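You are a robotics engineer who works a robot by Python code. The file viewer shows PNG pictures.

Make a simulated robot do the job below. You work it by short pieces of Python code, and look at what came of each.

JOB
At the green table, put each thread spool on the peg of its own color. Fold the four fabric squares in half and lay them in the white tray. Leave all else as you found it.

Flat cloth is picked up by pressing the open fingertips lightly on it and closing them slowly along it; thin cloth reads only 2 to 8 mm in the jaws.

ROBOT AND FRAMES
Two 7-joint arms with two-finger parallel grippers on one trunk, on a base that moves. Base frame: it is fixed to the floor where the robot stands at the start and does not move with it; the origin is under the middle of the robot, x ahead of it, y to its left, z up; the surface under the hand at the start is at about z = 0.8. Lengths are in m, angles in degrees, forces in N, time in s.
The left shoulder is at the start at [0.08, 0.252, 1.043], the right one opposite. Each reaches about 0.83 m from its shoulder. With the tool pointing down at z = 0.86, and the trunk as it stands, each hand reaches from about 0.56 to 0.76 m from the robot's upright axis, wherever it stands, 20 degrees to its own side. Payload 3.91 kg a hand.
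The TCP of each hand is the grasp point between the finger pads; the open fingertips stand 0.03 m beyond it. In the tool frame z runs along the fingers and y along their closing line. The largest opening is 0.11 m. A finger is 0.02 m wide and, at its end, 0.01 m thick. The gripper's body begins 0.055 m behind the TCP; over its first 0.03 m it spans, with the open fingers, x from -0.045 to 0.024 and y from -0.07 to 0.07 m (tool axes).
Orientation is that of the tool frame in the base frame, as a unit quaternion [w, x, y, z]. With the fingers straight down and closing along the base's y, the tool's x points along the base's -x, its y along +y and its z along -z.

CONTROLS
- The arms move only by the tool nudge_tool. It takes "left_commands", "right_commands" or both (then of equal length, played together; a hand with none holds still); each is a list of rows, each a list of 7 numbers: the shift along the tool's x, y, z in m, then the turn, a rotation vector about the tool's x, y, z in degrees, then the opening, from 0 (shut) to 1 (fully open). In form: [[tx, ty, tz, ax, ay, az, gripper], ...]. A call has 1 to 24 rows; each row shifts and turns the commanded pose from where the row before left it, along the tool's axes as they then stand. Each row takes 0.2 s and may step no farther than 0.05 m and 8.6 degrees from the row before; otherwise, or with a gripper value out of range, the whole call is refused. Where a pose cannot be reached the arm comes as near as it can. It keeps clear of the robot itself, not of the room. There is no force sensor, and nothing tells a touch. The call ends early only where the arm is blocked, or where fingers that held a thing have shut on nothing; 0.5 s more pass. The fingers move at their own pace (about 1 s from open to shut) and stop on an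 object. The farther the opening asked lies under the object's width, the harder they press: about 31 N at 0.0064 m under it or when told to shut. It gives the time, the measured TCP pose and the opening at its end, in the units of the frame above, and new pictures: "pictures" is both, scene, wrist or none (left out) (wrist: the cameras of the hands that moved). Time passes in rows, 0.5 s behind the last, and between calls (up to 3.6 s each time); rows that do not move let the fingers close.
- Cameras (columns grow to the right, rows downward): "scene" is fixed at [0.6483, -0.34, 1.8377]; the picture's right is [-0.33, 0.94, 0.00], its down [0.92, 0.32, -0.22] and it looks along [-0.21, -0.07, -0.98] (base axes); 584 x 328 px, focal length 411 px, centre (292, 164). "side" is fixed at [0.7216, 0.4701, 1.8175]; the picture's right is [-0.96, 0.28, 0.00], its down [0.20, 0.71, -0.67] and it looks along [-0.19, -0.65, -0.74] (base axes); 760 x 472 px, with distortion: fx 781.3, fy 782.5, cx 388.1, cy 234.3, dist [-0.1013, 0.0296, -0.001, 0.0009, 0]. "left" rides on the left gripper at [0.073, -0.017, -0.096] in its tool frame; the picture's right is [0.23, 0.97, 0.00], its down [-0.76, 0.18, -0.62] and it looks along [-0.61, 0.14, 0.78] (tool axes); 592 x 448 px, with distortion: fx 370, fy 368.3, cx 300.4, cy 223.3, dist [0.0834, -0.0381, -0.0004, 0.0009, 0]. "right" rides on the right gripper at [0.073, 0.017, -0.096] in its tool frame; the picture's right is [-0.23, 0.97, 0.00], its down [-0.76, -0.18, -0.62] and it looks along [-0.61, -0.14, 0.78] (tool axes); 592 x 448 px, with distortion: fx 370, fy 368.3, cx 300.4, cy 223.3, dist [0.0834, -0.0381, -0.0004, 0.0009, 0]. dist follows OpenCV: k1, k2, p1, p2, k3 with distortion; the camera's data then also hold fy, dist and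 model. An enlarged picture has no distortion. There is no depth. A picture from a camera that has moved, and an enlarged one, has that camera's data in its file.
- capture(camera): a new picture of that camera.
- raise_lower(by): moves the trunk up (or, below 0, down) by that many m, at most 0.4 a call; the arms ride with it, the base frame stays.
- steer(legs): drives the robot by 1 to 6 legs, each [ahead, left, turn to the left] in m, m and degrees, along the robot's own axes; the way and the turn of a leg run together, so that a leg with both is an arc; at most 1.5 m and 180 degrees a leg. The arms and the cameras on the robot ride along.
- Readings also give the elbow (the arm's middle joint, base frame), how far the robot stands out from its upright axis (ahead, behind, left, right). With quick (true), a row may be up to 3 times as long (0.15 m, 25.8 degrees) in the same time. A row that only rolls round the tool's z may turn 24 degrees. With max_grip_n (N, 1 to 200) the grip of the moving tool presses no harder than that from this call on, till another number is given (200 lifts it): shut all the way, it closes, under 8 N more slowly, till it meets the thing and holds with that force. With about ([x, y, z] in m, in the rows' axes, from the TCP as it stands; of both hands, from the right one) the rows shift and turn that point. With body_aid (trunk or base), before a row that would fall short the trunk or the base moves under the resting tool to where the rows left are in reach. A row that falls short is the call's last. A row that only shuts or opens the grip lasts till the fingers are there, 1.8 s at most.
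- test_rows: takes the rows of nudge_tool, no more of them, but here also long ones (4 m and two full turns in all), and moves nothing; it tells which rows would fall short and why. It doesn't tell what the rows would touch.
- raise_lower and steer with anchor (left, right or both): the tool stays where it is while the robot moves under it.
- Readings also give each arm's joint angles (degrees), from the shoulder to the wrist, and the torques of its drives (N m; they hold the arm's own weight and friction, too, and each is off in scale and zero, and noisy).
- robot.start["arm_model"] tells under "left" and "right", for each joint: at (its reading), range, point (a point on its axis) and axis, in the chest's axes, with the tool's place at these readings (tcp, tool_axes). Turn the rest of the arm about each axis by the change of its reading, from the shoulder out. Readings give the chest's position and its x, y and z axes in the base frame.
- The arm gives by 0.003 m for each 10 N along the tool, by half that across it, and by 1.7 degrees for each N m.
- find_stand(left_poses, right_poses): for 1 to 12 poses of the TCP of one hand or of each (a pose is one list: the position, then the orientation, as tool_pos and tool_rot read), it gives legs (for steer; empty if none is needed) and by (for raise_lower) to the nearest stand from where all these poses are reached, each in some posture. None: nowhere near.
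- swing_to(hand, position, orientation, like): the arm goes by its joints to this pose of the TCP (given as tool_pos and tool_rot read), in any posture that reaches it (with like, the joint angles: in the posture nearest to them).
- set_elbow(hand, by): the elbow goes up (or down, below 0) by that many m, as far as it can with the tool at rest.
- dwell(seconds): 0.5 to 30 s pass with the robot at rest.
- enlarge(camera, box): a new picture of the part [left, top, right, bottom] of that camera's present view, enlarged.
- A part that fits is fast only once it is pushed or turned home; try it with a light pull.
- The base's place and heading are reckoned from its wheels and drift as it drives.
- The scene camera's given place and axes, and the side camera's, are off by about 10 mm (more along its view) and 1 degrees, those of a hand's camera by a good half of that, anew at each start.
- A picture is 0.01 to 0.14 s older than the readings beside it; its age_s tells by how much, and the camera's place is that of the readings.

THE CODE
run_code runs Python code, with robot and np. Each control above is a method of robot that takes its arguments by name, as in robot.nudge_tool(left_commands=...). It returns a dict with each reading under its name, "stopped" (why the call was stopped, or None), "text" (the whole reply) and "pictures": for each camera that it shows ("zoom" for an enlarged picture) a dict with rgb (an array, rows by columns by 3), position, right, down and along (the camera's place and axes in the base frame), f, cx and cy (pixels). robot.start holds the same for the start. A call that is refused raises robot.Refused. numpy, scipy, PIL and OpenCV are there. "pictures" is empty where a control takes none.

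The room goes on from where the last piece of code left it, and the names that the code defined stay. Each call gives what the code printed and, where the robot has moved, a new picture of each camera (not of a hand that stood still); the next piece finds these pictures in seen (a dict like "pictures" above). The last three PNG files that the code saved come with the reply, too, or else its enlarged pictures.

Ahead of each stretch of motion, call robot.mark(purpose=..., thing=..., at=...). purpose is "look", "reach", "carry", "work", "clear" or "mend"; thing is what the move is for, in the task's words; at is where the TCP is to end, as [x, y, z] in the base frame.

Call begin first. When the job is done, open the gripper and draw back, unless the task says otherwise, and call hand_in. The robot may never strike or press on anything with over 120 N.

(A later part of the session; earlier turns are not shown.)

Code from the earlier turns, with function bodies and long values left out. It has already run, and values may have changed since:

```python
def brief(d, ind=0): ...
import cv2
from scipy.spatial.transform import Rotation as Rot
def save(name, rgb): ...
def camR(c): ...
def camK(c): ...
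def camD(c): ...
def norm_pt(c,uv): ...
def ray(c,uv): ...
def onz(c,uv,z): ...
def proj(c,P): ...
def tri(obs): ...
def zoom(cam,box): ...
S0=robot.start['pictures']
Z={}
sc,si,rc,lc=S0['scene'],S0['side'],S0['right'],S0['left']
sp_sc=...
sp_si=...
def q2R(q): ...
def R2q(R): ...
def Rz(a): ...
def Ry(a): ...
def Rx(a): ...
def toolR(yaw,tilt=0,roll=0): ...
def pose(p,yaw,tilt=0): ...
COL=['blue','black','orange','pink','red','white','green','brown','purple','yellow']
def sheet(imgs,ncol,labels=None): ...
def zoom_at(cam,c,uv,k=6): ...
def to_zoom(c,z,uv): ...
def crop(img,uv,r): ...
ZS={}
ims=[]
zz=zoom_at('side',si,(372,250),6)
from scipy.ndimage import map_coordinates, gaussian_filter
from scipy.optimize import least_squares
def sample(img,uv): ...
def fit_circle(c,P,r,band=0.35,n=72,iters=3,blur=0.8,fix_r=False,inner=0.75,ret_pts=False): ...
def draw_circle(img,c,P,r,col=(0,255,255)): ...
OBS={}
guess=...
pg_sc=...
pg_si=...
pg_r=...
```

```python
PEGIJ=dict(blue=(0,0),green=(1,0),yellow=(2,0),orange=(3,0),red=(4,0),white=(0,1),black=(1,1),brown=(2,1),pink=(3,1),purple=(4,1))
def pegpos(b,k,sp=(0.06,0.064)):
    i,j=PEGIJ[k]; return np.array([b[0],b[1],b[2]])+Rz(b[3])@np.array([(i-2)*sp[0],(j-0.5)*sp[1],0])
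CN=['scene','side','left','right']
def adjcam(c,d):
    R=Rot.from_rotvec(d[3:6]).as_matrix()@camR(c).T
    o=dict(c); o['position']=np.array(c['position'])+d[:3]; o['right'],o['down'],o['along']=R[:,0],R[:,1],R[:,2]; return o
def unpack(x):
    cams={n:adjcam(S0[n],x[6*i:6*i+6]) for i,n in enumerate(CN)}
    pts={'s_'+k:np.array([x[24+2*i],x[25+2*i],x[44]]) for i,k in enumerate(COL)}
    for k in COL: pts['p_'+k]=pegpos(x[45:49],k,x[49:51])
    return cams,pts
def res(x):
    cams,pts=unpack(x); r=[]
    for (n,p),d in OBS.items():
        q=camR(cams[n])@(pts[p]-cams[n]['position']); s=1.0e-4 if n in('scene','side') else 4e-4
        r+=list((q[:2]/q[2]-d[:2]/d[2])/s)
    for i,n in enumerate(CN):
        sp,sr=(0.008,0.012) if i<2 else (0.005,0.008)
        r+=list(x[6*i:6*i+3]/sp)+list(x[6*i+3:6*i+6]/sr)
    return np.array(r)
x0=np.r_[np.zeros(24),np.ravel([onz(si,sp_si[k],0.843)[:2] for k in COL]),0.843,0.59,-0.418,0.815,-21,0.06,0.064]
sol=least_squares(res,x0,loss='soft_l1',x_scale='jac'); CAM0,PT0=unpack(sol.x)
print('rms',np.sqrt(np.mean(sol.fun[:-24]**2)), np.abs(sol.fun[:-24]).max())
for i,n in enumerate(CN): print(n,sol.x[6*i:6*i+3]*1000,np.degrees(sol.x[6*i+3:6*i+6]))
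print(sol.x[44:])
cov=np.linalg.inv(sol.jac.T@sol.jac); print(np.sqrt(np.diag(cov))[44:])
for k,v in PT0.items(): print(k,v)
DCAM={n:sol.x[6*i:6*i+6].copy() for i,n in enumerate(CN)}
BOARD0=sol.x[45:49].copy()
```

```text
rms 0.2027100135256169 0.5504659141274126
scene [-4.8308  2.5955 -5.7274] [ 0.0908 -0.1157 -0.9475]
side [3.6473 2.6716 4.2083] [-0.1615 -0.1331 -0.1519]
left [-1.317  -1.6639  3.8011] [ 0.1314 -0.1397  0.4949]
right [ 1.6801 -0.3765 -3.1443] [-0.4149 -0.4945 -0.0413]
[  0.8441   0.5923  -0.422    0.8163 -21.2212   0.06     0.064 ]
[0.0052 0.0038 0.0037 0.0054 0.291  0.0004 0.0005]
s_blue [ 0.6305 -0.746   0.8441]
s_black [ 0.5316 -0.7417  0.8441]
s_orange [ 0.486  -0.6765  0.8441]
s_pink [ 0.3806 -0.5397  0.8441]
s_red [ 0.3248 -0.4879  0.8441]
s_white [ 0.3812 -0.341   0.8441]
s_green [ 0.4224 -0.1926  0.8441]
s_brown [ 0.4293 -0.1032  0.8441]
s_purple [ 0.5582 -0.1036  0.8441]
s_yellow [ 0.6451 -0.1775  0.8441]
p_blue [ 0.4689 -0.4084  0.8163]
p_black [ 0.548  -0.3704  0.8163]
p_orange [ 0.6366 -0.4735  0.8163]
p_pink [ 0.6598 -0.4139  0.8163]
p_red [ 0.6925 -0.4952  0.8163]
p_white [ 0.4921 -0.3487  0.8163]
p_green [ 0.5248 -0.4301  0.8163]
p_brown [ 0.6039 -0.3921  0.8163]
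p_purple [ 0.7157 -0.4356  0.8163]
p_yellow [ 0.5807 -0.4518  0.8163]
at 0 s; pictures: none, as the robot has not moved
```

```python
def fixz(name,z): # corrected camera of an enlarged picture from a fixed camera
    return adjcam(z,DCAM[name])
def height_at(c,uv,xy):
    d=ray(c,uv);p=np.array(c['position']); t=np.dot(np.array(xy[:2])-p[:2],d[:2])/np.dot(d[:2],d[:2]); X=p+t*d
    return X[2],np.linalg.norm(X[:2]-xy[:2])
zp=fixz('side',Z['si_peg'])
for k,uv in dict(blue=(491,72),green=(284,59),yellow=(77,45),white=(473,242),black=(258,227),brown=(42,211)).items(): print(k,height_at(zp,uv,PT0['p_'+k]))
A=onz(zp,(586,424),0.8163); print('board corner',A,height_at(zp,(584,459),A))
ims=[]
for k in ['blue','orange','pink','red']:
    z=fixz('side',ZS['side',k][0]); im=z['rgb'].copy(); P=PT0['s_'+k].copy()
    draw_circle(im,z,P,0.0155); P[2]-=0.044; draw_circle(im,z,P,0.0155,(255,255,0))
    ims.append(cv2.resize(crop(im,ZS['side',k][1]+(0,30),120),None,fx=1.5,fy=1.5))
save('a.png',sheet(ims,4))
si1,sc1=CAM0['side'],CAM0['scene']
print('corners',onz(si1,[(522.5,122),(534,437),(0,96),(0,397)],0.8))
print('scene',onz(sc1,[(446,212),(360,328),(0,292),(236,42),(300,79)],0.8))
print('baseboard',onz(si1,[(606,351),(680,355)],0.0),onz(sc1,[(303,77),(343,30)],0.0))
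```

```text
blue (np.float64(0.850421213083187), np.float64(1.6828289360328035e-05))
green (np.float64(0.8503672207704037), np.float64(0.0005339755674965679))
yellow (np.float64(0.8507316504177087), np.float64(0.0007469294188435353))
white (np.float64(0.8495025603280975), np.float64(0.0005682624037546202))
black (np.float64(0.8498803882723729), np.float64(0.0007439441069530233))
brown (np.float64(0.8507735822030281), np.float64(0.00036278697397791506))
board corner [ 0.4722 -0.3037  0.8163] (np.float64(0.8008527281799183), np.float64(0.00033751108692463955))
corners [[ 0.1163 -0.6502  0.8   ]
 [ 0.3758  0.0125  0.8   ]
 [ 1.1715 -1.0615  0.8   ]
 [ 1.1321 -0.2703  0.8   ]]
scene [[ 0.4193 -0.0035  0.8   ]
 [ 0.7504 -0.1317  0.8   ]
 [ 0.9446 -0.9768  0.8   ]
 [ 0.1451 -0.6645  0.8   ]
 [ 0.1937 -0.4629  0.8   ]]
baseboard [[-0.1969 -0.5356  0.    ]
 [-0.3922 -0.462   0.    ]] [[-0.1693 -0.5496  0.    ]
 [-0.4687 -0.4395 -0.    ]]
at 0 s; pictures: a.png
```

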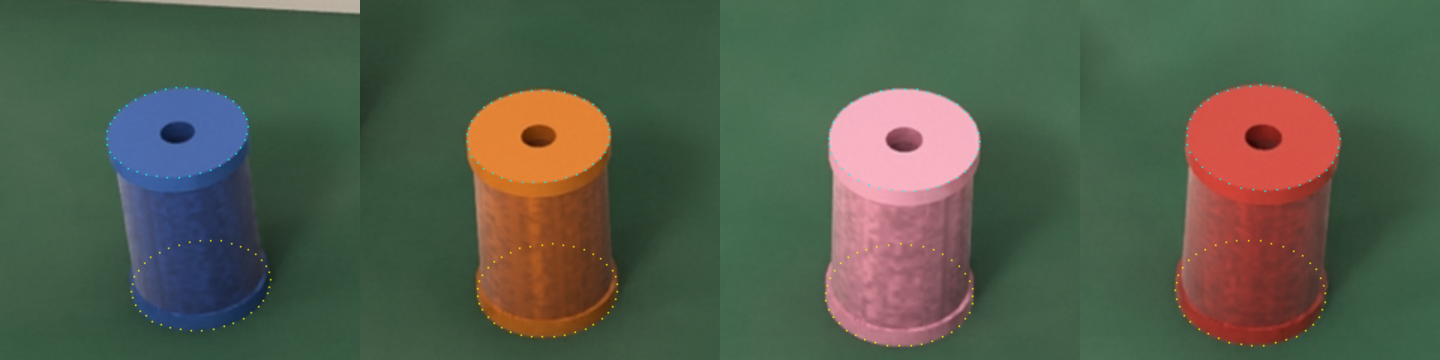

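```python
TH=-21.25
C0=np.array([0.376,0.0125]); U=np.array([np.cos(np.radians(TH)),np.sin(np.radians(TH))]); V=np.array([U[1],-U[0]])
def uv_(P): P=np.array(P,float); d=P[...,:2]-C0; return np.stack([d@U,d@V],-1)
def xy_(u,v,z=None): 
    p=C0+u*U+v*V; return p if z is None else np.r_[p,z]
for k,v in PT0.items(): print(k,uv_(v).round(3),end='; ')
print(); print('robot',uv_([0,0]),'elbow',uv_(robot.start['right_elbow']))
AM=robot.start['arm_model']
def fk_chest(h,q,full=False):
    m=AM[h]; R=np.eye(3); t=np.zeros(3); pts=[];axs=[]
    for i in range(7):
        a=np.array(m['axis'][i]);a=a/np.linalg.norm(a);p=np.array(m['point'][i])
        pts.append(R@p+t);axs.append(R@a)
        Ri=Rot.from_rotvec(a*np.radians(q[i]-m['at'][i])).as_matrix()
        t=R@(p-Ri@p)+t; R=R@Ri
    Ta=np.array(m['tool_axes']).T; Uu,S,Vt=np.linalg.svd(Ta); Ta=Uu@Vt
    P=R@np.array(m['tcp'])+t; RR=R@Ta
    return (P,RR,np.array(pts),np.array(axs)) if full else (P,RR)
ST=robot.start
def chest(st): return np.array(st['chest position']),np.array(st['chest axes']).T
for h in('left','right'):
    P,R,pts,ax=fk_chest(h,ST[h+'_joint angles'],True); cp,cR=chest(ST)
    print(h,cp+cR@P,R2q(cR@R)); print((cp+pts@cR.T))
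r=robot.test_rows(right_commands=[[0,0,0.1,0,0,0,1]]); print(r)
r=robot.test_rows(right_commands=[[-0.27,-0.27,0.16,0,0,0,1]]); print(r)
r=robot.test_rows(right_commands=[[-0.285,0.3,0.16,0,0,0,1]]); print(r)
r=robot.test_rows(right_commands=[[-0.335,-0.02,0.14,0,0,0,1]]); print(r)
```

```text
s_blue [0.512 0.615]; s_black [0.418 0.647]; s_orange [0.352 0.602]; s_pink [0.204 0.513]; s_red [0.134 0.485]; s_white [0.133 0.328]; s_green [0.118 0.174]; s_brown [0.092 0.089]; s_purple [0.212 0.042]; s_yellow [0.32 0.08]; p_blue [0.239 0.359]; p_black [0.299 0.295]; p_orange [0.419 0.358]; p_pink [0.419 0.295]; p_red [0.479 0.358]; p_white [0.239 0.295]; p_green [0.299 0.359]; p_brown [0.359 0.295]; p_purple [0.479 0.294]; p_yellow [0.359 0.359]; 
robot [-0.3459  0.1479] elbow [-0.083   0.6443]
left [ 0.4243 -0.0796  0.9647] [-0.0025 -0.0002  1.      0.002 ]
[[ 0.0801  0.182   1.0427]
 [ 0.0801  0.252   1.0427]
 [ 0.1778  0.2529  1.0633]
 [ 0.4052  0.2251  1.1148]
 [ 0.4316  0.1272  1.1318]
 [ 0.4253 -0.0803  1.1547]
 [ 0.425  -0.0801  1.0997]]
right [ 0.3608 -0.4769  1.0061] [-0.0035  0.0012  1.     -0.0019]
[[ 0.0801 -0.182   1.0427]
 [ 0.0801 -0.252   1.0427]
 [ 0.0668 -0.3433  1.0807]
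 [ 0.0652 -0.5581  1.1758]
 [ 0.1664 -0.5492  1.1911]
 [ 0.3621 -0.4761  1.196 ]
 [ 0.3617 -0.4764  1.1411]]
{'stopped': None, 'text': 'every row is in reach', 'every row is in reach': '', 'pictures': {}}
{'stopped': None, 'text': 'right hand would fall short: row 1 (row 1: the arm is stretched; short by 0.107 m and 0.0 degrees; no clear posture reaches the last pose from here; it does with the base 0.141 m ahead and -0.141 to the left; with body_aid the robot looks for a place from which the rows are in reach)', 'right hand would fall short': 'row 1 (row 1: the arm is stretched; short by 0.107 m and 0.0 degrees; no clear posture reaches the last pose from here; it does with the base 0.141 m ahead and -0.141 to the left; with body_aid the robot looks for a place from which the rows are in reach)', 'pictures': {}}
{'stopped': None, 'text': 'right hand would fall short: row 1 (row 1: joint 2 at its end (1 is at the shoulder); short by 0.053 m and 0.0 degrees; another posture of the arm reaches the last pose; with body_aid the robot looks for a place from which the rows are in reach)', 'right hand would fall short': 'row 1 (row 1: joint 2 at its end (1 is at the shoulder); short by 0.053 m and 0.0 degrees; another posture of the arm reaches the last pose; with body_aid the robot looks for a place from which the rows are in reach)', 'pictures': {}}
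{'stopped': None, 'text': 'right hand would fall short: row 1 (row 1: joint 2 at its end (1 is at the shoulder); short by 0.03 m and 0.0 degrees; no clear posture reaches the last pose from here; it does with the base 0.1 m ahead and 0.0 to the left; it does with the tool turned by [0.0, -30.0, 0.0] degrees about the base axes; with body_aid the robot looks for a place from which the rows are in reach)', 'right hand would fall short': 'row 1 (row 1: joint 2 at its end (1 is at the shoulder); short by 0.03 m and 0.0 degrees; no clear posture reaches the last pose from here; it does with the base 0.1 m ahead and 0.0 to the left; it does with the tool turned by [0.0, -30.0, 0.0] degrees about the base axes; with body_aid the robot looks for a place from which the rows are in reach)', 'pictures': {}}
at 0 s; pictures: scene, side
```

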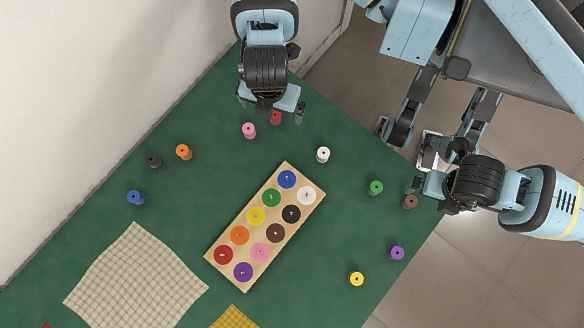

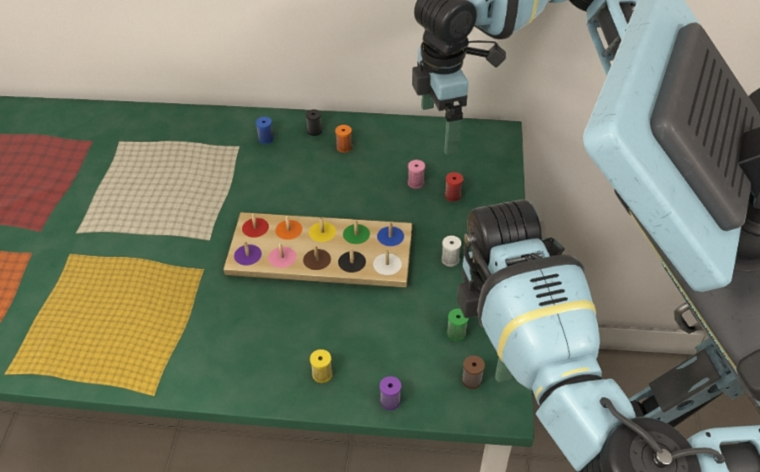

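```python
def _rot(a,t):
    K=np.array([[0,-a[2],a[1]],[a[2],0,-a[0]],[-a[1],a[0],0]]); return np.eye(3)+np.sin(t)*K+(1-np.cos(t))*K@K
_AMc={}
for h in ('left','right'):
    m=AM[h]; ax=np.array(m['axis']); ax/=np.linalg.norm(ax,axis=1,keepdims=True)
    Ta=np.array(m['tool_axes']).T; Uu,S_,Vt=np.linalg.svd(Ta)
    _AMc[h]=(ax,np.array(m['point']),np.array(m['at']),np.array(m['tcp']),Uu@Vt,np.array(m['range']))
def fk(h,q,ch):
    ax,pt,at,tcp,Ta,_=_AMc[h]; t,R=ch; t=t.copy(); pts=np.zeros((7,3));axs=np.zeros((7,3))
    for i in range(7):
        pts[i]=R@pt[i]+t; axs[i]=R@ax[i]
        Ri=_rot(ax[i],np.radians(q[i]-at[i])); t=R@(pt[i]-Ri@pt[i])+t; R=R@Ri
    return R@tcp+t,R@Ta,pts,axs
def jac(P,pts,axs): return np.r_[np.cross(axs,P-pts).T,axs.T]
def swivel(h,pts):
    S,E,W=pts[1],pts[3],pts[5]; n=(W-S)/np.linalg.norm(W-S); up=np.array([0,0,1.])-n[2]*n; up/=np.linalg.norm(up)
    out=np.cross(up,n)*(1 if h=='left' else -1); e=E-S
    return np.degrees(np.arctan2(e@up,e@out))   # 0 = elbow out, 90 = up
def ik(h,P,R,ch,q0,sw=None,iters=60,clip=False):
    q=np.array(q0,float); rg=_AMc[h][5]
    for it in range(iters):
        p,r,pts,axs=fk(h,q,ch); e=np.r_[P-p,0.3*Rot.from_matrix(R@r.T).as_rotvec()]; J=jac(p,pts,axs); J[3:]*=0.3
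        if sw is not None:
            s0=swivel(h,pts); g=np.zeros(7)
            for i in range(4):
                p2=pts.copy(); d=1e-4
                for j in (3,5):
                    if j>i: p2[j]=pts[j]+d*np.cross(axs[i],pts[j]-pts[i])
                g[i]=np.radians((swivel(h,p2)-s0+180)%360-180)/d
            J=np.r_[J,[0.1*g]]; e=np.r_[e,0.1*np.radians((sw-s0+180)%360-180)]
        if np.abs(e).max()<2e-5: break
        dq=J.T@np.linalg.solve(J@J.T+1e-5*np.eye(len(e)),e); dq*=min(1,0.35/np.abs(dq).max())
        q+=np.degrees(dq)
        if clip: q=np.clip(q,rg[:,0],rg[:,1])
        q[3]=max(q[3],5)
    return q,np.abs(e).max()<1e-3,pts
def margin(h,q):
    rg=_AMc[h][5]; return np.minimum(q-rg[:,0],rg[:,1]-q)
def wrapq(h,q):
    q=(np.array(q)+180)%360-180
    if q[0]<-100: q[0]+=360
    return q
def flip(h,q): 
    q=np.array(q,float); return wrapq(h,np.r_[q[0]+180,180-q[1],q[2]+180,q[3:]])
def chest_at(x,y,hd,cz=1.0537,cx=0.0655,pitch=33.38):
    return np.array([x,y,0])+Rz(hd)@np.array([cx,0,cz]), Rz(hd)@Ry(pitch)
CH0=chest(ST)
qR=np.array(ST['right_joint angles']); print(swivel('right',fk('right',qR,CH0)[2]), flip('right',qR), fk('right',flip('right',qR),CH0)[0])
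qL=np.array(ST['left_joint angles']); print(swivel('left',fk('left',qL,CH0)[2]))
qRn=np.array([135.3,40,83.5,90.9,77,-90,0])
def table_for(ch,targets,h='right',sws=(0,15,30,45,60)):
    for name,(P,yaw,tilt) in targets.items():
        s=name.ljust(10)
        for sw in sws:
            q,ok,pts=ik(h,np.array(P),toolR(yaw,tilt),ch,flip('right',qR) if h=='right' else qL,sw); q=wrapq(h,q)
            if not ok: s+=' |   --               '; continue
            s+=' | n%4.0f f%4.0f v%.2f '%(margin(h,q).min(),margin(h,flip(h,q)).min(),uv_(pts[3])[1])
        print(s,q.round(0))
T={}
for k in COL:
    T['s_'+k]=(np.r_[PT0['s_'+k][:2],0.84],-21,0); T['p_'+k]=(np.r_[PT0['p_'+k][:2],0.86],-21,0)
for st in [(0.075,0.0,0),(0.10,-0.08,0)]:
    print(st,uv_(st[:2])); table_for(chest_at(*st),T)
```

```text
11.897716739777245 [232.6  66.2 172.3 115.8 115.7 -91.8  20.6] [ 0.3608 -0.4769  1.0061]
3.513054364364214
(0.075, 0.0, 0) [-0.276   0.1207]
s_blue     |   --                |   --                |   --                |   --                |   --                [133.  43. -82.  14.  74. -80. -27.]
p_blue     | n  19 f  17 v0.61  | n -23 f  19 v0.60  | n -31 f  19 v0.58  | n -28 f  17 v0.53  | n -25 f   4 v0.48  [195.  37. 169. 125. 126. -38.  42.]
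s_black    | n  26 f   5 v0.57  | n  29 f  23 v0.57  | n   4 f  36 v0.56  | n -16 f  31 v0.55  | n -32 f  16 v0.53  [ 157.   59. -179.   44.  148.  -69.  -20.]
p_black    | n  24 f  11 v0.56  | n  15 f  32 v0.55  | n  -4 f  24 v0.52  | n -19 f  12 v0.48  | n -29 f   1 v0.43  [ 181.   34. -176.  112.  133.  -43.   43.]
s_orange   | n -77 f  26 v0.62  | n -33 f  36 v0.62  | n -27 f  40 v0.60  | n -22 f  31 v0.58  | n -16 f  22 v0.55  [186.  56. 157.  77. 142. -55.  -8.]
p_orange   | n  24 f  11 v0.53  | n  26 f  28 v0.52  | n   5 f  22 v0.50  | n -13 f  13 v0.47  | n -26 f   4 v0.43  [ 167.   37. -173.   80.  143.  -55.   20.]
s_pink     | n  13 f  22 v0.66  | n -23 f  22 v0.65  | n -74 f  22 v0.63  | n -56 f  21 v0.59  | n -42 f  12 v0.55  [212.  45. 137. 122. 124. -37.  17.]
p_pink     | n  24 f  10 v0.49  | n  30 f  21 v0.49  | n  10 f  16 v0.47  | n  -7 f   8 v0.44  | n -21 f  -1 v0.40  [ 164.   32. -168.   80.  143.  -55.   27.]
s_red      | n   7 f   7 v0.66  | n -16 f   7 v0.65  | n -84 f   7 v0.63  | n -65 f   7 v0.59  | n -50 f   7 v0.55  [220.  40. 129. 137. 112. -33.  29.]
p_red      | n  24 f  10 v0.47  | n  32 f  18 v0.47  | n  14 f  14 v0.46  | n  -3 f   9 v0.43  | n -19 f   2 v0.41  [ 154.   35. -166.   58.  146.  -65.   13.]
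s_white    | n -74 f  -3 v0.62  | n -34 f  -3 v0.61  | n -33 f  -3 v0.58  | n -31 f  -3 v0.54  | n -27 f  -3 v0.48  [197.  36. 169. 147. 102. -31.  73.]
p_white    | n  19 f  12 v0.58  | n   5 f  19 v0.57  | n -11 f  19 v0.54  | n -24 f  13 v0.50  | n -32 f   0 v0.44  [ 188.   33. -179.  125.  126.  -38.   53.]
s_green    | n   3 f   3 v0.47  | n   3 f   3 v0.46  | n   3 f   3 v0.44  | n  -1 f  -1 v0.40  | n  -8 f -13 v0.35  [ 178.   20. -155.  141.  109.  -32.  100.]
p_green    | n  24 f  13 v0.59  | n  -0 f  32 v0.58  | n -18 f  29 v0.56  | n -30 f  17 v0.52  | n -27 f   5 v0.47  [186.  38. 174. 112. 133. -43.  34.]
s_brown    | n  11 f   1 v0.37  | n  11 f  -2 v0.36  | n  11 f  -7 v0.34  | n   7 f -15 v0.31  | n  -2 f -24 v0.27  [ 172.    9. -141.  133.  116.  -34.  108.]
p_brown    | n  24 f  11 v0.53  | n  23 f  28 v0.52  | n   3 f  20 v0.50  | n -13 f  11 v0.46  | n -25 f   0 v0.42  [ 173.   33. -172.   97.  138.  -48.   35.]
s_purple   | n  26 f  -2 v0.35  | n  35 f  -4 v0.34  | n  23 f  -9 v0.32  | n  13 f -16 v0.29  | n   1 f -25 v0.26  [ 165.    8. -146.  107.  132.  -42.   79.]
p_purple   | n  24 f  10 v0.44  | n  32 f  12 v0.43  | n  17 f   8 v0.42  | n   0 f   3 v0.40  | n -15 f  -3 v0.37  [ 152.   30. -162.   59.  146.  -65.   19.]
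s_yellow   | n  26 f   1 v0.37  | n  36 f  -0 v0.37  | n  23 f  -5 v0.35  | n   8 f -12 v0.32  | n  -5 f -20 v0.28  [ 159.   13. -152.   90.  139.  -49.   59.]
p_yellow   | n  24 f  11 v0.56  | n  15 f  35 v0.56  | n  -6 f  26 v0.53  | n -22 f  16 v0.50  | n -33 f   5 v0.45  [ 177.   38. -180.   97.  138.  -48.   27.]
(0.1, -0.08, 0) [-0.2237  0.1862]
s_blue     | n  26 f   7 v0.60  | n  32 f  20 v0.60  | n  10 f  28 v0.59  | n  -9 f  23 v0.57  | n -25 f  17 v0.56  [ 153.   51. -172.   47.  147.  -68.   -9.]
p_blue     | n   8 f   8 v0.65  | n  -3 f   8 v0.64  | n -17 f   8 v0.62  | n -27 f   8 v0.57  | n -32 f  -0 v0.51  [192.  33. 179. 136. 120. -35.  62.]
s_black    | n  -7 f  26 v0.68  | n -15 f  36 v0.68  | n -33 f  39 v0.66  | n -23 f  30 v0.64  | n -15 f  21 v0.61  [182.  54. 162.  77. 142. -55.  -5.]
p_black    | n  23 f  11 v0.59  | n  20 f  23 v0.58  | n   3 f  18 v0.56  | n -10 f   7 v0.52  | n -21 f  -5 v0.47  [ 180.   28. -168.  121.  128.  -40.   60.]
s_orange   | n  20 f  26 v0.70  | n -69 f  38 v0.70  | n -47 f  37 v0.68  | n -36 f  27 v0.65  | n -27 f  17 v0.61  [197.  50. 151. 100. 135. -45.   6.]
p_orange   | n  24 f  11 v0.59  | n  24 f  27 v0.58  | n   4 f  20 v0.56  | n -12 f  10 v0.53  | n -25 f   0 v0.48  [ 172.   33. -172.   95.  139.  -49.   34.]
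s_pink     | n   6 f   6 v0.72  | n -24 f   6 v0.72  | n -73 f   6 v0.69  | n -56 f   6 v0.65  | n -43 f   6 v0.60  [213.  41. 140. 138. 112. -33.  38.]
p_pink     | n  24 f  10 v0.55  | n  29 f  19 v0.54  | n  12 f  13 v0.52  | n  -4 f   4 v0.49  | n -18 f  -5 v0.44  [ 167.   28. -165.   93.  139.  -50.   41.]
s_red      | n  -9 f  -9 v0.73  | n -18 f  -9 v0.72  | n -81 f  -9 v0.69  | n -63 f  -9 v0.65  | n -49 f  -9 v0.60  [219.  38. 135. 153.  95. -30.  55.]
p_red      | n  24 f  10 v0.55  | n  30 f  20 v0.55  | n  11 f  15 v0.53  | n  -6 f   7 v0.50  | n -20 f  -1 v0.46  [ 162.   32. -167.   78.  143.  -56.   26.]
s_white    | n -11 f -11 v0.63  | n -11 f -11 v0.62  | n -11 f -11 v0.59  | n -17 f -11 v0.55  | n -25 f -11 v0.48  [ 188.   29. -172.  155.   92.  -30.  104.]
p_white    | n  11 f  11 v0.60  | n  11 f  11 v0.59  | n  -1 f  11 v0.57  | n -11 f   7 v0.52  | n -21 f  -5 v0.47  [ 185.   28. -168.  133.  121.  -36.   72.]
s_green    | n   4 f   2 v0.44  | n   4 f  -0 v0.43  | n   4 f  -6 v0.41  | n   4 f -14 v0.38  | n  -4 f -24 v0.34  [ 174.    9. -140.  140.  110.  -32.  116.]
p_green    | n  20 f  12 v0.64  | n   7 f  20 v0.63  | n -10 f  20 v0.60  | n -23 f  13 v0.56  | n -32 f   0 v0.51  [ 187.   33. -179.  124.  127.  -39.   51.]
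s_brown    | n  16 f -16 v0.34  | n  16 f -17 v0.33  | n  16 f -22 v0.32  | n  10 f -28 v0.30  | n  -0 f-155 v0.27  [ 170.   -2. -130.  128.  120.  -35.  117.]
p_brown    | n  24 f  11 v0.57  | n  24 f  23 v0.56  | n   8 f  16 v0.54  | n  -8 f   6 v0.50  | n -20 f  -5 v0.46  [ 174.   28. -167.  108.  134.  -44.   50.]
s_purple   | n  26 f -15 v0.34  | n  36 f -16 v0.34  | n  25 f -20 v0.32  | n  15 f -26 v0.30  | n   7 f-156 v0.27  [ 163.   -1. -138.  104.  134.  -44.   89.]
p_purple   | n  24 f  10 v0.51  | n  33 f  12 v0.50  | n  16 f   8 v0.49  | n  -0 f   1 v0.46  | n -15 f  -7 v0.42  [ 159.   26. -162.   75.  144.  -57.   32.]
s_yellow   | n  26 f  -8 v0.39  | n  37 f  -9 v0.38  | n  26 f -13 v0.36  | n  13 f -20 v0.34  | n   1 f -28 v0.30  [ 159.    5. -146.   92.  138.  -49.   69.]
p_yellow   | n  24 f  11 v0.62  | n  16 f  32 v0.61  | n  -3 f  23 v0.58  | n -18 f  12 v0.55  | n -29 f   0 v0.50  [ 180.   33. -176.  110.  133.  -44.   42.]
at 0 s; pictures: none, as the robot has not moved
```

```python
from scipy.spatial.transform import Slerp
CMD={h:[np.array(ST[h+'_tool_pos']),q2R(ST[h+'_tool_rot']),1.0] for h in('left','right')}
LOG=[]
def poly(points,rad):
    pts=[np.array(p,float) for p in points]; out=[pts[0]]
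    rads=rad if np.ndim(rad) else [rad]*(len(pts)-2)
    for i in range(1,len(pts)-1):
        a,b,c=pts[i-1],pts[i],pts[i+1]; la,lc_=np.linalg.norm(a-b),np.linalg.norm(c-b)
        if la<1e-6 or lc_<1e-6: out.append(b); continue
        r=rads[i-1]; r1,r2=(r if np.ndim(r) else (r,r))
        r1=min(r1,la*(1 if i==1 else 0.5)); r2=min(r2,lc_*(1 if i==len(pts)-2 else 0.5))
        p0=b+(a-b)/la*r1;p2=b+(c-b)/lc_*r2
        for t in np.linspace(0,1,20): out.append((1-t)**2*p0+2*t*(1-t)*b+t*t*p2)
    out.append(pts[-1]); out=np.array(out)
    s=np.r_[0,np.cumsum(np.linalg.norm(np.diff(out,axis=0),axis=1))]
    return out,s
def prof(n,a=0.3,b=0.35):
    t=(np.arange(n*50)+.5)/(n*50); v=np.ones_like(t)
    if a>0: v=np.minimum(v,np.sin(np.pi/2*np.clip(t/a,0,1)))
    if b>0: v=np.minimum(v,np.sin(np.pi/2*np.clip((1-t)/b,0,1)))
    s=np.cumsum(v); return s[49::50]/s[-1]
def smooth(x,a,b): 
    t=np.clip((x-a)/(b-a),0,1); return 0.5*t+0.5*t*t*(3-2*t)
def plan(h,points,R=None,g=None,rad=0.05,n=None,vmax=0.045,wmax=8.0,rint=(0,1),gint=(0,1),start=None,ab=(0.3,0.35)):
    p0,R0,g0=start if start is not None else CMD[h]
    R=R0 if R is None else R; g=g0 if g is None else g
    out,s=poly([p0]+list(points),rad); rv=Rot.from_matrix(R0.T@R).as_rotvec()
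    for N in ([n] if n else range(1,80)):
        f=prof(N,*ab); P=np.stack([np.interp(f*s[-1],s,out[:,i]) for i in range(3)],1)
        fr=smooth(f,*rint); fg=smooth(f,*gint)
        if n or (np.linalg.norm(np.diff(np.r_[[p0],P],axis=0),axis=1).max()<=vmax and np.degrees(np.linalg.norm(rv))*np.diff(np.r_[0,fr]).max()<=wmax): break
    return [[P[i],R0@Rot.from_rotvec(rv*fr[i]).as_matrix(),g0+(g-g0)*fg[i]] for i in range(N)]
def hold(last,n,g=None): return [[last[0].copy(),last[1].copy(),last[2] if g is None else g] for _ in range(n)]
def rows(h,traj,start=None):
    p,R,_=start if start is not None else CMD[h]; out=[]
    for P,RR,g in traj:
        out.append([*map(float,R.T@(P-p)),*map(float,np.degrees(Rot.from_matrix(R.T@RR).as_rotvec())),float(np.clip(g,0,1))]); p,R=P,RR
    return out
def pad(tr):
    n=max(len(t) for t in tr.values()); return {h:t+hold(t[-1],n-len(t)) for h,t in tr.items()}
def test(**tr):
    tr=pad(tr); return robot.test_rows(**{h+'_commands':rows(h,t)[:24] for h,t in tr.items()})['text']
def show(r,hs=('left','right')):
    for h in hs:
        P=np.array(r[h+'_tool_pos']);R=q2R(r[h+'_tool_rot'])
        print(h,P,'err mm',((P-CMD[h][0])*1000).round(1),'deg',np.degrees(Rot.from_matrix(R@CMD[h][1].T).as_rotvec()).round(2),'w',r[h+'_width'],'q',r[h+'_joint angles'],'elbow',r[h+'_elbow'],uv_(r[h+'_elbow']).round(3))
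    print('t',r['t'],'stopped',r['stopped'],'chest',r['chest position'],'base',r['robot x, y, heading'],'out',r['stands out'])
def go(pictures='wrist',quiet=False,kw={},**tr):
    global ST
    tr=pad(tr); n=len(next(iter(tr.values())))
    for a in range(0,n,24):
        part={h:t[a:a+24] for h,t in tr.items()}
        args={h+'_commands':rows(h,t) for h,t in part.items()}
        if pictures and a+24>=n: args['pictures']=pictures
        q0={h:ST[h+'_joint angles'] for h in tr}; c0={h:list(CMD[h]) for h in tr}
        r=robot.nudge_tool(**args,**kw); ST=r
        LOG.append(dict(q0=q0,c0=c0,traj=part,r={k:v for k,v in r.items() if k!='pictures'}))
        for h,t in part.items(): CMD[h]=[t[-1][0].copy(),t[-1][1].copy(),t[-1][2]]
        if r['stopped']:
            print('STOPPED',r['text']); 
            for h in part: CMD[h][0]=np.array(r[h+'_tool_pos']); CMD[h][1]=q2R(r[h+'_tool_rot'])
            break
    if not quiet: show(r,tr.keys())
    return r
def sim(h,traj,q0=None,ch=None,W=None):
    q=np.array(ST[h+'_joint angles'] if q0 is None else q0,float); ch=ch or chest(ST); out=[]
    for P,R,g in traj:
        q,ok,pts=ik(h,P,R,ch,q); out.append((q.copy(),ok,pts[3],margin(h,q).min()))
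    return out
def simsum(h,traj,**k):
    o=sim(h,traj,**k); print(h,len(traj),'rows ok',all(x[1] for x in o),'min margin %.0f'%min(x[3] for x in o),'max elbow v %.3f'%max(uv_(x[2])[1] for x in o),'min elbow z %.3f'%min(x[2][2] for x in o),'end',o[-1][0].round(0),o[-1][2].round(3)); return o[-1][0]
W=PT0['s_white']
tR=plan('right',[[W[0],W[1],0.975],[W[0],W[1],0.90]],R=toolR(0),g=0.6,rad=0.07)
tL=plan('left',[[0.55,0.20,1.08]],R=toolR(-25,40))
simsum('right',tR); simsum('left',tL); print(test(left=tL,right=tR))
```

```text
right 6 rows ok True min margin 12 max elbow v 0.641 min elbow z 1.179 end [ 15. 123.  14. 132. 110. -64.  46.] [ 0.167 -0.526  1.214]
left 10 rows ok True min margin 18 max elbow v -0.217 min elbow z 1.103 end [137.  52. -73. 113.  84. -80.  38.] [0.298 0.498 1.103]
every row is in reach
at 0 s; pictures: scene, side
```

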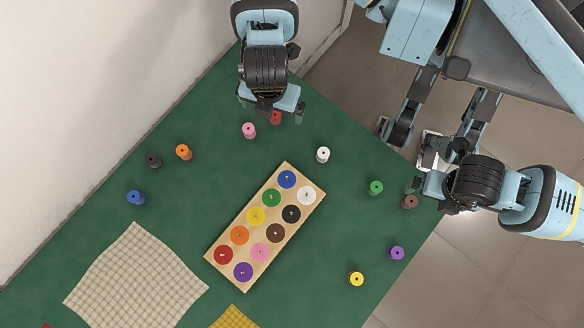

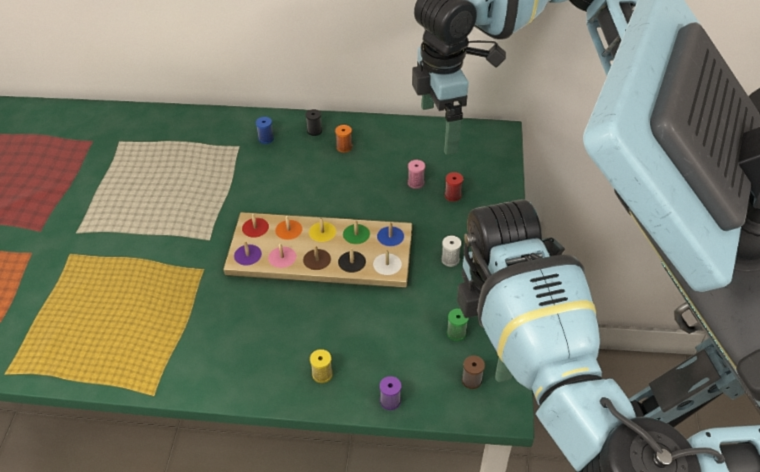

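```python
robot.mark(purpose='reach',thing='white thread spool',at=[float(W[0]),float(W[1]),0.842])
tR=plan('right',[[W[0],W[1],0.975],[W[0],W[1],0.90]],R=toolR(0),g=0.6,rad=0.07,n=10)
r=go(left=tL,right=tR)
```

```text
left [0.5502 0.2005 1.0799] err mm [ 0.2  0.5 -0.1] deg [-0.21 -0.2   0.12] w 0.11 q [136.4, 52.4, -72.8, 113.3, 84.0, -80.0, 38.3] elbow [0.2981, 0.4978, 1.1028] [-0.248 -0.424]
right [ 0.3811 -0.3407  0.8999] err mm [-0.1  0.3 -0.1] deg [0.   0.23 0.23] w 0.066 q [15.2, 124.4, 13.3, 131.6, 111.0, -63.5, 46.0] elbow [0.168, -0.523, 1.2181] [0.    0.574]
t 2.5 stopped None chest [0.0633, 0.0, 1.0542] base [-0.0021, 0.0003, -0.0] out [0.6, 0.32, 0.57, 0.6]
at 2 s; pictures: scene, right, left, side
```

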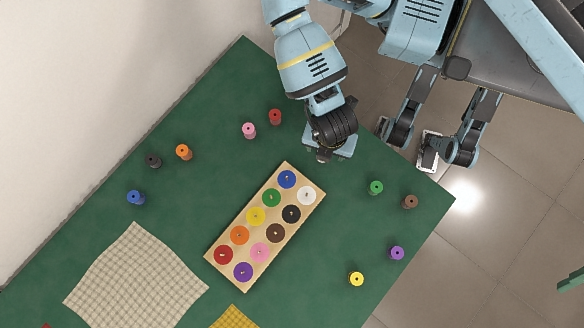

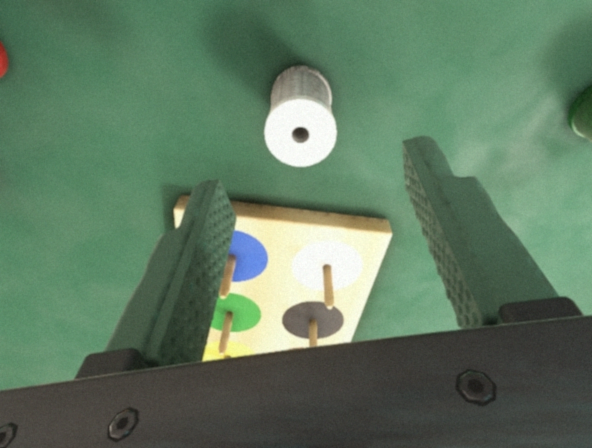

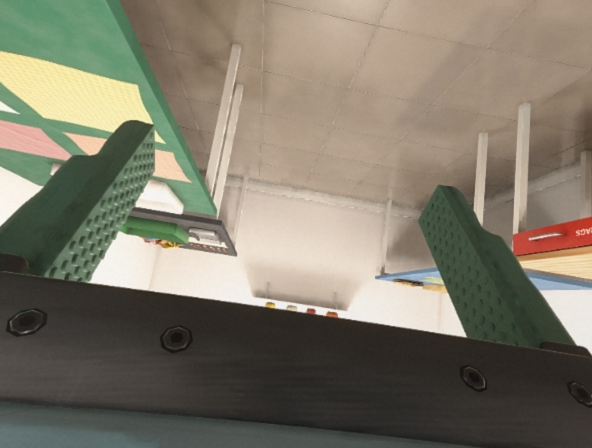

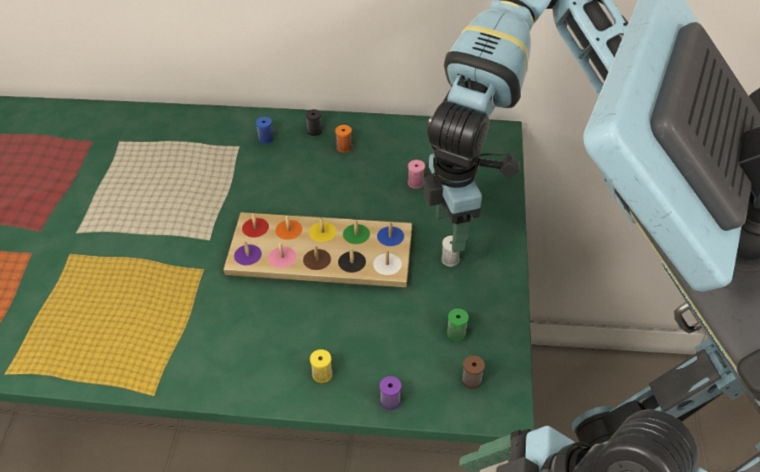

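```python
print(ST['t'],ST['right_tool_pos'],ST['left_tool_pos'])
L1=robot.capture(camera='left')['pictures']['left']
save('a.png',cv2.resize(L1['rgb'][::-1,::-1],None,fx=2,fy=2,interpolation=cv2.INTER_CUBIC))
ZL1=zoom('left',[0,40,290,280]); save('b.png',cv2.resize(ZL1['rgb'][::-1,::-1],None,fx=2,fy=2,interpolation=cv2.INTER_CUBIC))
ZL2=zoom('left',[340,80,592,320]); save('c.png',cv2.resize(ZL2['rgb'][::-1,::-1],None,fx=1.5,fy=1.5,interpolation=cv2.INTER_CUBIC))
L1c=adjcam(L1,np.zeros(6))
for n,uv,z in [('legfoot1',(236,45),0),('legfoot2',(239,86),0),('othertable legs',(525,104),0),('o2',(483,133),0),('o3',(588,152),0),('o4',(388,200),0),('wallbase',(310,192),0),('far corner',(218,214),0.8),('tray',(183,212),0.8)]:
    P=onz(L1c,uv,z); print(n,P,uv_(P))
```

```text
2.5 [0.3811, -0.3407, 0.8999] [0.5502, 0.2005, 1.0799]
legfoot1 [ 1.7841 -0.6036  0.    ] [1.5356 0.0639]
legfoot2 [ 2.0965 -0.7304  0.    ] [1.8728 0.0688]
othertable legs [2.309  0.7053 0.    ] [ 1.5505 -1.3463]
o2 [2.6104 0.5805 0.    ] [ 1.8766 -1.3393]
o3 [2.8419 1.1638 0.    ] [ 1.881  -1.9667]
o4 [4.0286 0.0098 0.    ] [ 3.4052 -1.3213]
wallbase [ 3.9284 -0.7622  0.    ] [ 3.5916 -0.5655]
far corner [ 1.7901 -0.5309  0.8   ] [ 1.5149 -0.0061]
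tray [ 1.8123 -0.711   0.8   ] [1.6008 0.1538]
at 2 s; pictures: a.png, b.png, c.png
```

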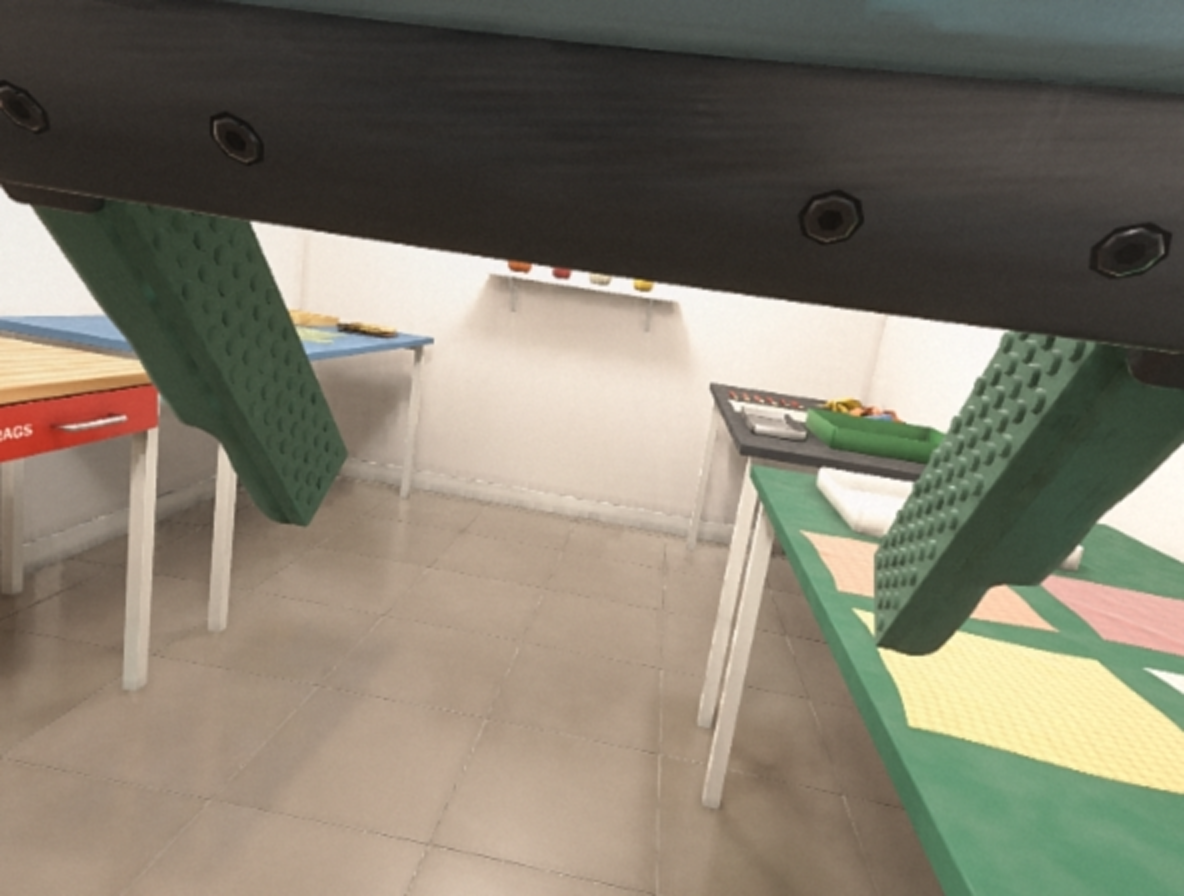

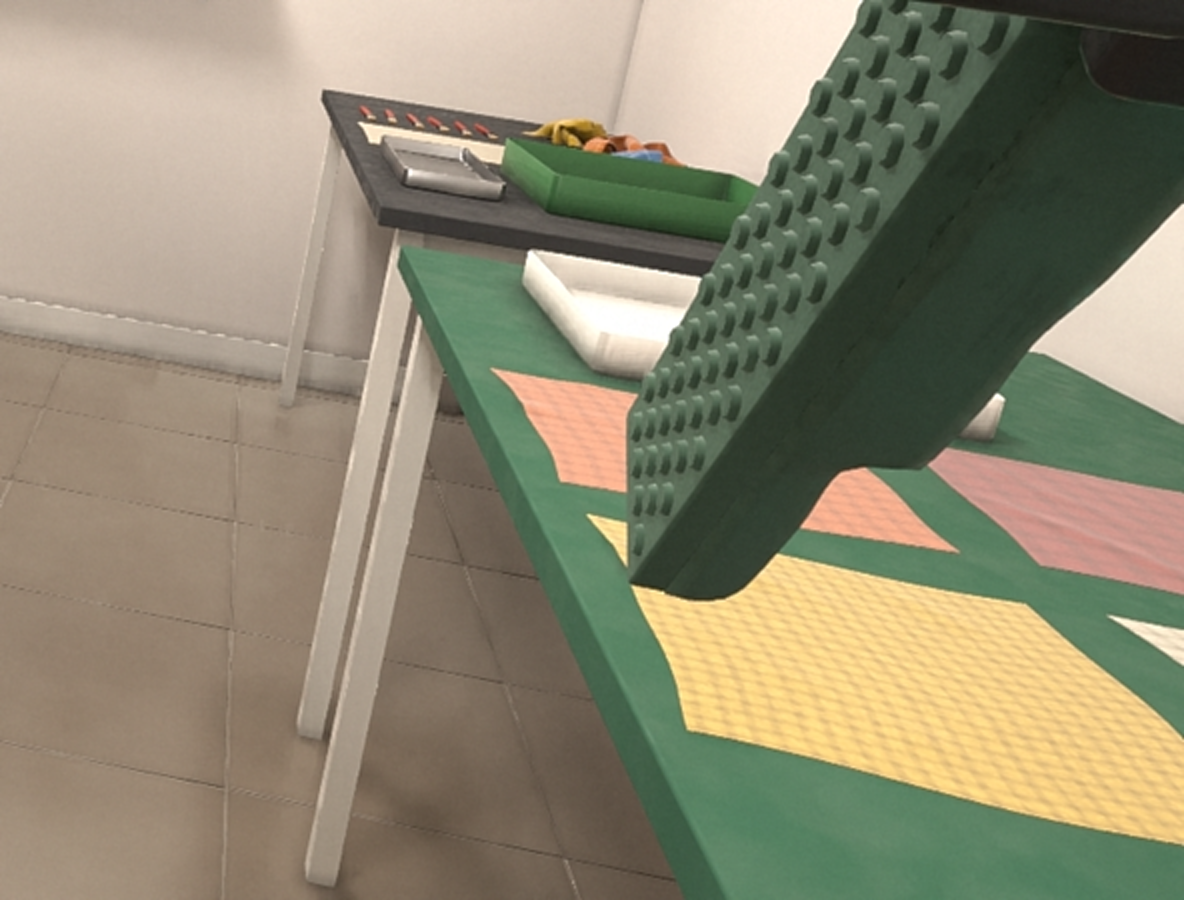

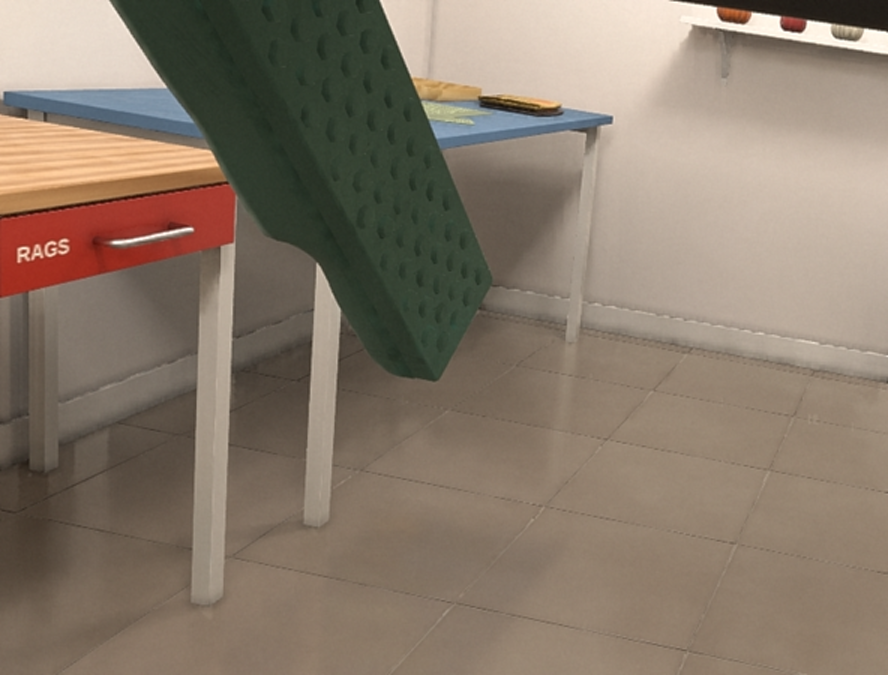

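```python
def toolpose(st,h): return np.array(st[h+'_tool_pos']),q2R(st[h+'_tool_rot'])
# mount of the hand cameras in the tool frame (told), and a correction
MOUNT={}
for h in('left','right'):
    p,R=toolpose(robot.start,h); c=S0[h]
    MOUNT[h]=(R.T@(np.array(c['position'])-p),R.T@camR(c).T); print(h,MOUNT[h][0]); print(MOUNT[h][1].T)
HE={}
for h in('left','right'):
    p,R=toolpose(robot.start,h); HE[h]=np.r_[R.T@DCAM[h][:3],R.T@DCAM[h][3:]]
def handcam(h,c,he=None):
    he=HE[h] if he is None else he
    Rt=camR(c).T@MOUNT[h][1].T     # tool axes from the told camera axes
    return adjcam(c,np.r_[Rt@he[:3],Rt@he[3:]])
def cap(h): return robot.capture(camera=h)['pictures'][h]
def meas_circle(h,c,P,r,band,k=None,**kw):
    """zoom on a level circle and fit it; c = told camera picture"""
    cc=handcam(h,c); uv=proj(cc,P)[0]
    dist=np.dot(np.array(P)-cc['position'],cc['along'])
    if k is None: k=float(np.clip(448/(370*max(r,0.0155)*2/dist*1.7),1,5))
    z=handcam(h,zoom_at(h,c,uv,k)); f=fit_circle(z,P,r,band=band,**kw)
    if f is not None: f['z']=z
    return f
R1=cap('right'); c=handcam('right',R1)
print(proj(c,PT0['s_white']), onz(c,(300.5,134.5),0.8441), onz(R1,(300.5,134.5),0.8441))
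VIEWS=[]
ob={}
f=meas_circle('right',R1,onz(c,(300.5,134.5),0.8441),0.01555,0.15); print(f['P'],f['r'],f['frac'],f['rms']); ob['s_white']=f['d']
g=fit_circle(f['z'],f['P'],0.00375); print(g['P'],g['r'],g['frac'])
for k in ('white','black','blue','green'):
    f=meas_circle('right',R1,PT0['p_'+k],0.024,0.2); 
    if f: print(k,f['P']-PT0['p_'+k],f['r'],f['frac'],f['rms']); ob['p_'+k]=f['d']
z=zoom('right',[150,100,480,348]); ZF=z
im=cv2.resize(z['rgb'],None,fx=2,fy=2,interpolation=cv2.INTER_CUBIC); zc=handcam('right',z); p,R=toolpose(ST,'right')
for sy in(-1,1):
    for sx in (-1,1):
        for zz in (0.03,0.0):
            u=proj(zc,p+R@np.array([sx*0.01,sy*0.033,zz]))[0]*2; cv2.circle(im,(int(u[0]),int(u[1])),3,(255,0,0),-1)
save('a.png',im)
```

```text
left [ 0.0719 -0.0158 -0.0957]
[[ 0.2264  0.974   0.0005]
 [-0.7616  0.1773 -0.6234]
 [-0.6073  0.1408  0.7819]]
right [ 0.0716  0.0169 -0.096 ]
[[-0.2275  0.9738  0.0005]
 [-0.7618 -0.1777 -0.6229]
 [-0.6065 -0.1421  0.7823]]
[[301.2251 137.2114]] [ 0.3799 -0.341   0.8441] [ 0.378  -0.3398  0.8441]
[ 0.38   -0.3411  0.8441] 0.015541832122727615 1.0 0.09826278473442362
[ 0.38   -0.3412  0.8441] 0.0037894368481412857 1.0
white [-0.0009 -0.      0.    ] 0.024011418676408755 0.9583333333333334 0.10683714554067676
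black [-0.0007 -0.      0.    ] 0.023929117602558638 0.9027777777777778 0.033823697651881895
blue [-0.001  -0.0001  0.    ] 0.02387479015675757 0.5138888888888888 0.034944918847312254
green [-0.0009 -0.0001  0.    ] 0.023883161443782365 0.6111111111111112 0.13714808632200137
at 2 s; pictures: a.png
```

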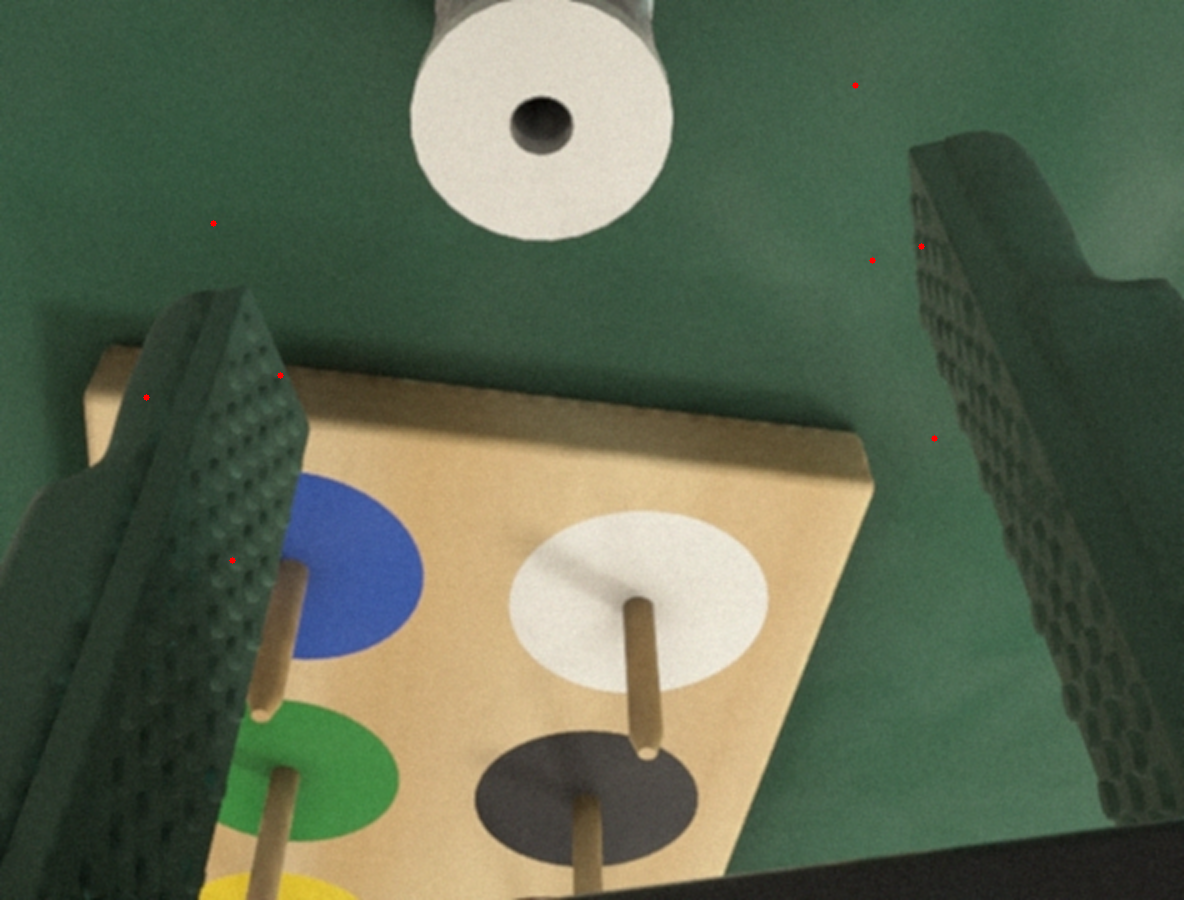

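```python
def up(img,box,k): 
    l,t,r_,b=box; return cv2.resize(img[t:b,l:r_],None,fx=k,fy=k,interpolation=cv2.INTER_CUBIC)
def gain(img,g=2.0): return np.clip(img.astype(float)*g,0,255).astype(np.uint8)
zA=zoom_at('right',R1,(215,205),6); zB=zoom_at('right',R1,(420,160),6)
save('a.png',sheet([gain(zA['rgb'],1.6),gain(zB['rgb'],1.6)],2))
save('b.png',sheet([gain(up(rc['rgb'],(125,170,205,250),7),1.5),gain(up(rc['rgb'],(450,110,530,190),7),1.5)],2))
```

```text
at 2 s; pictures: a.png, b.png
```

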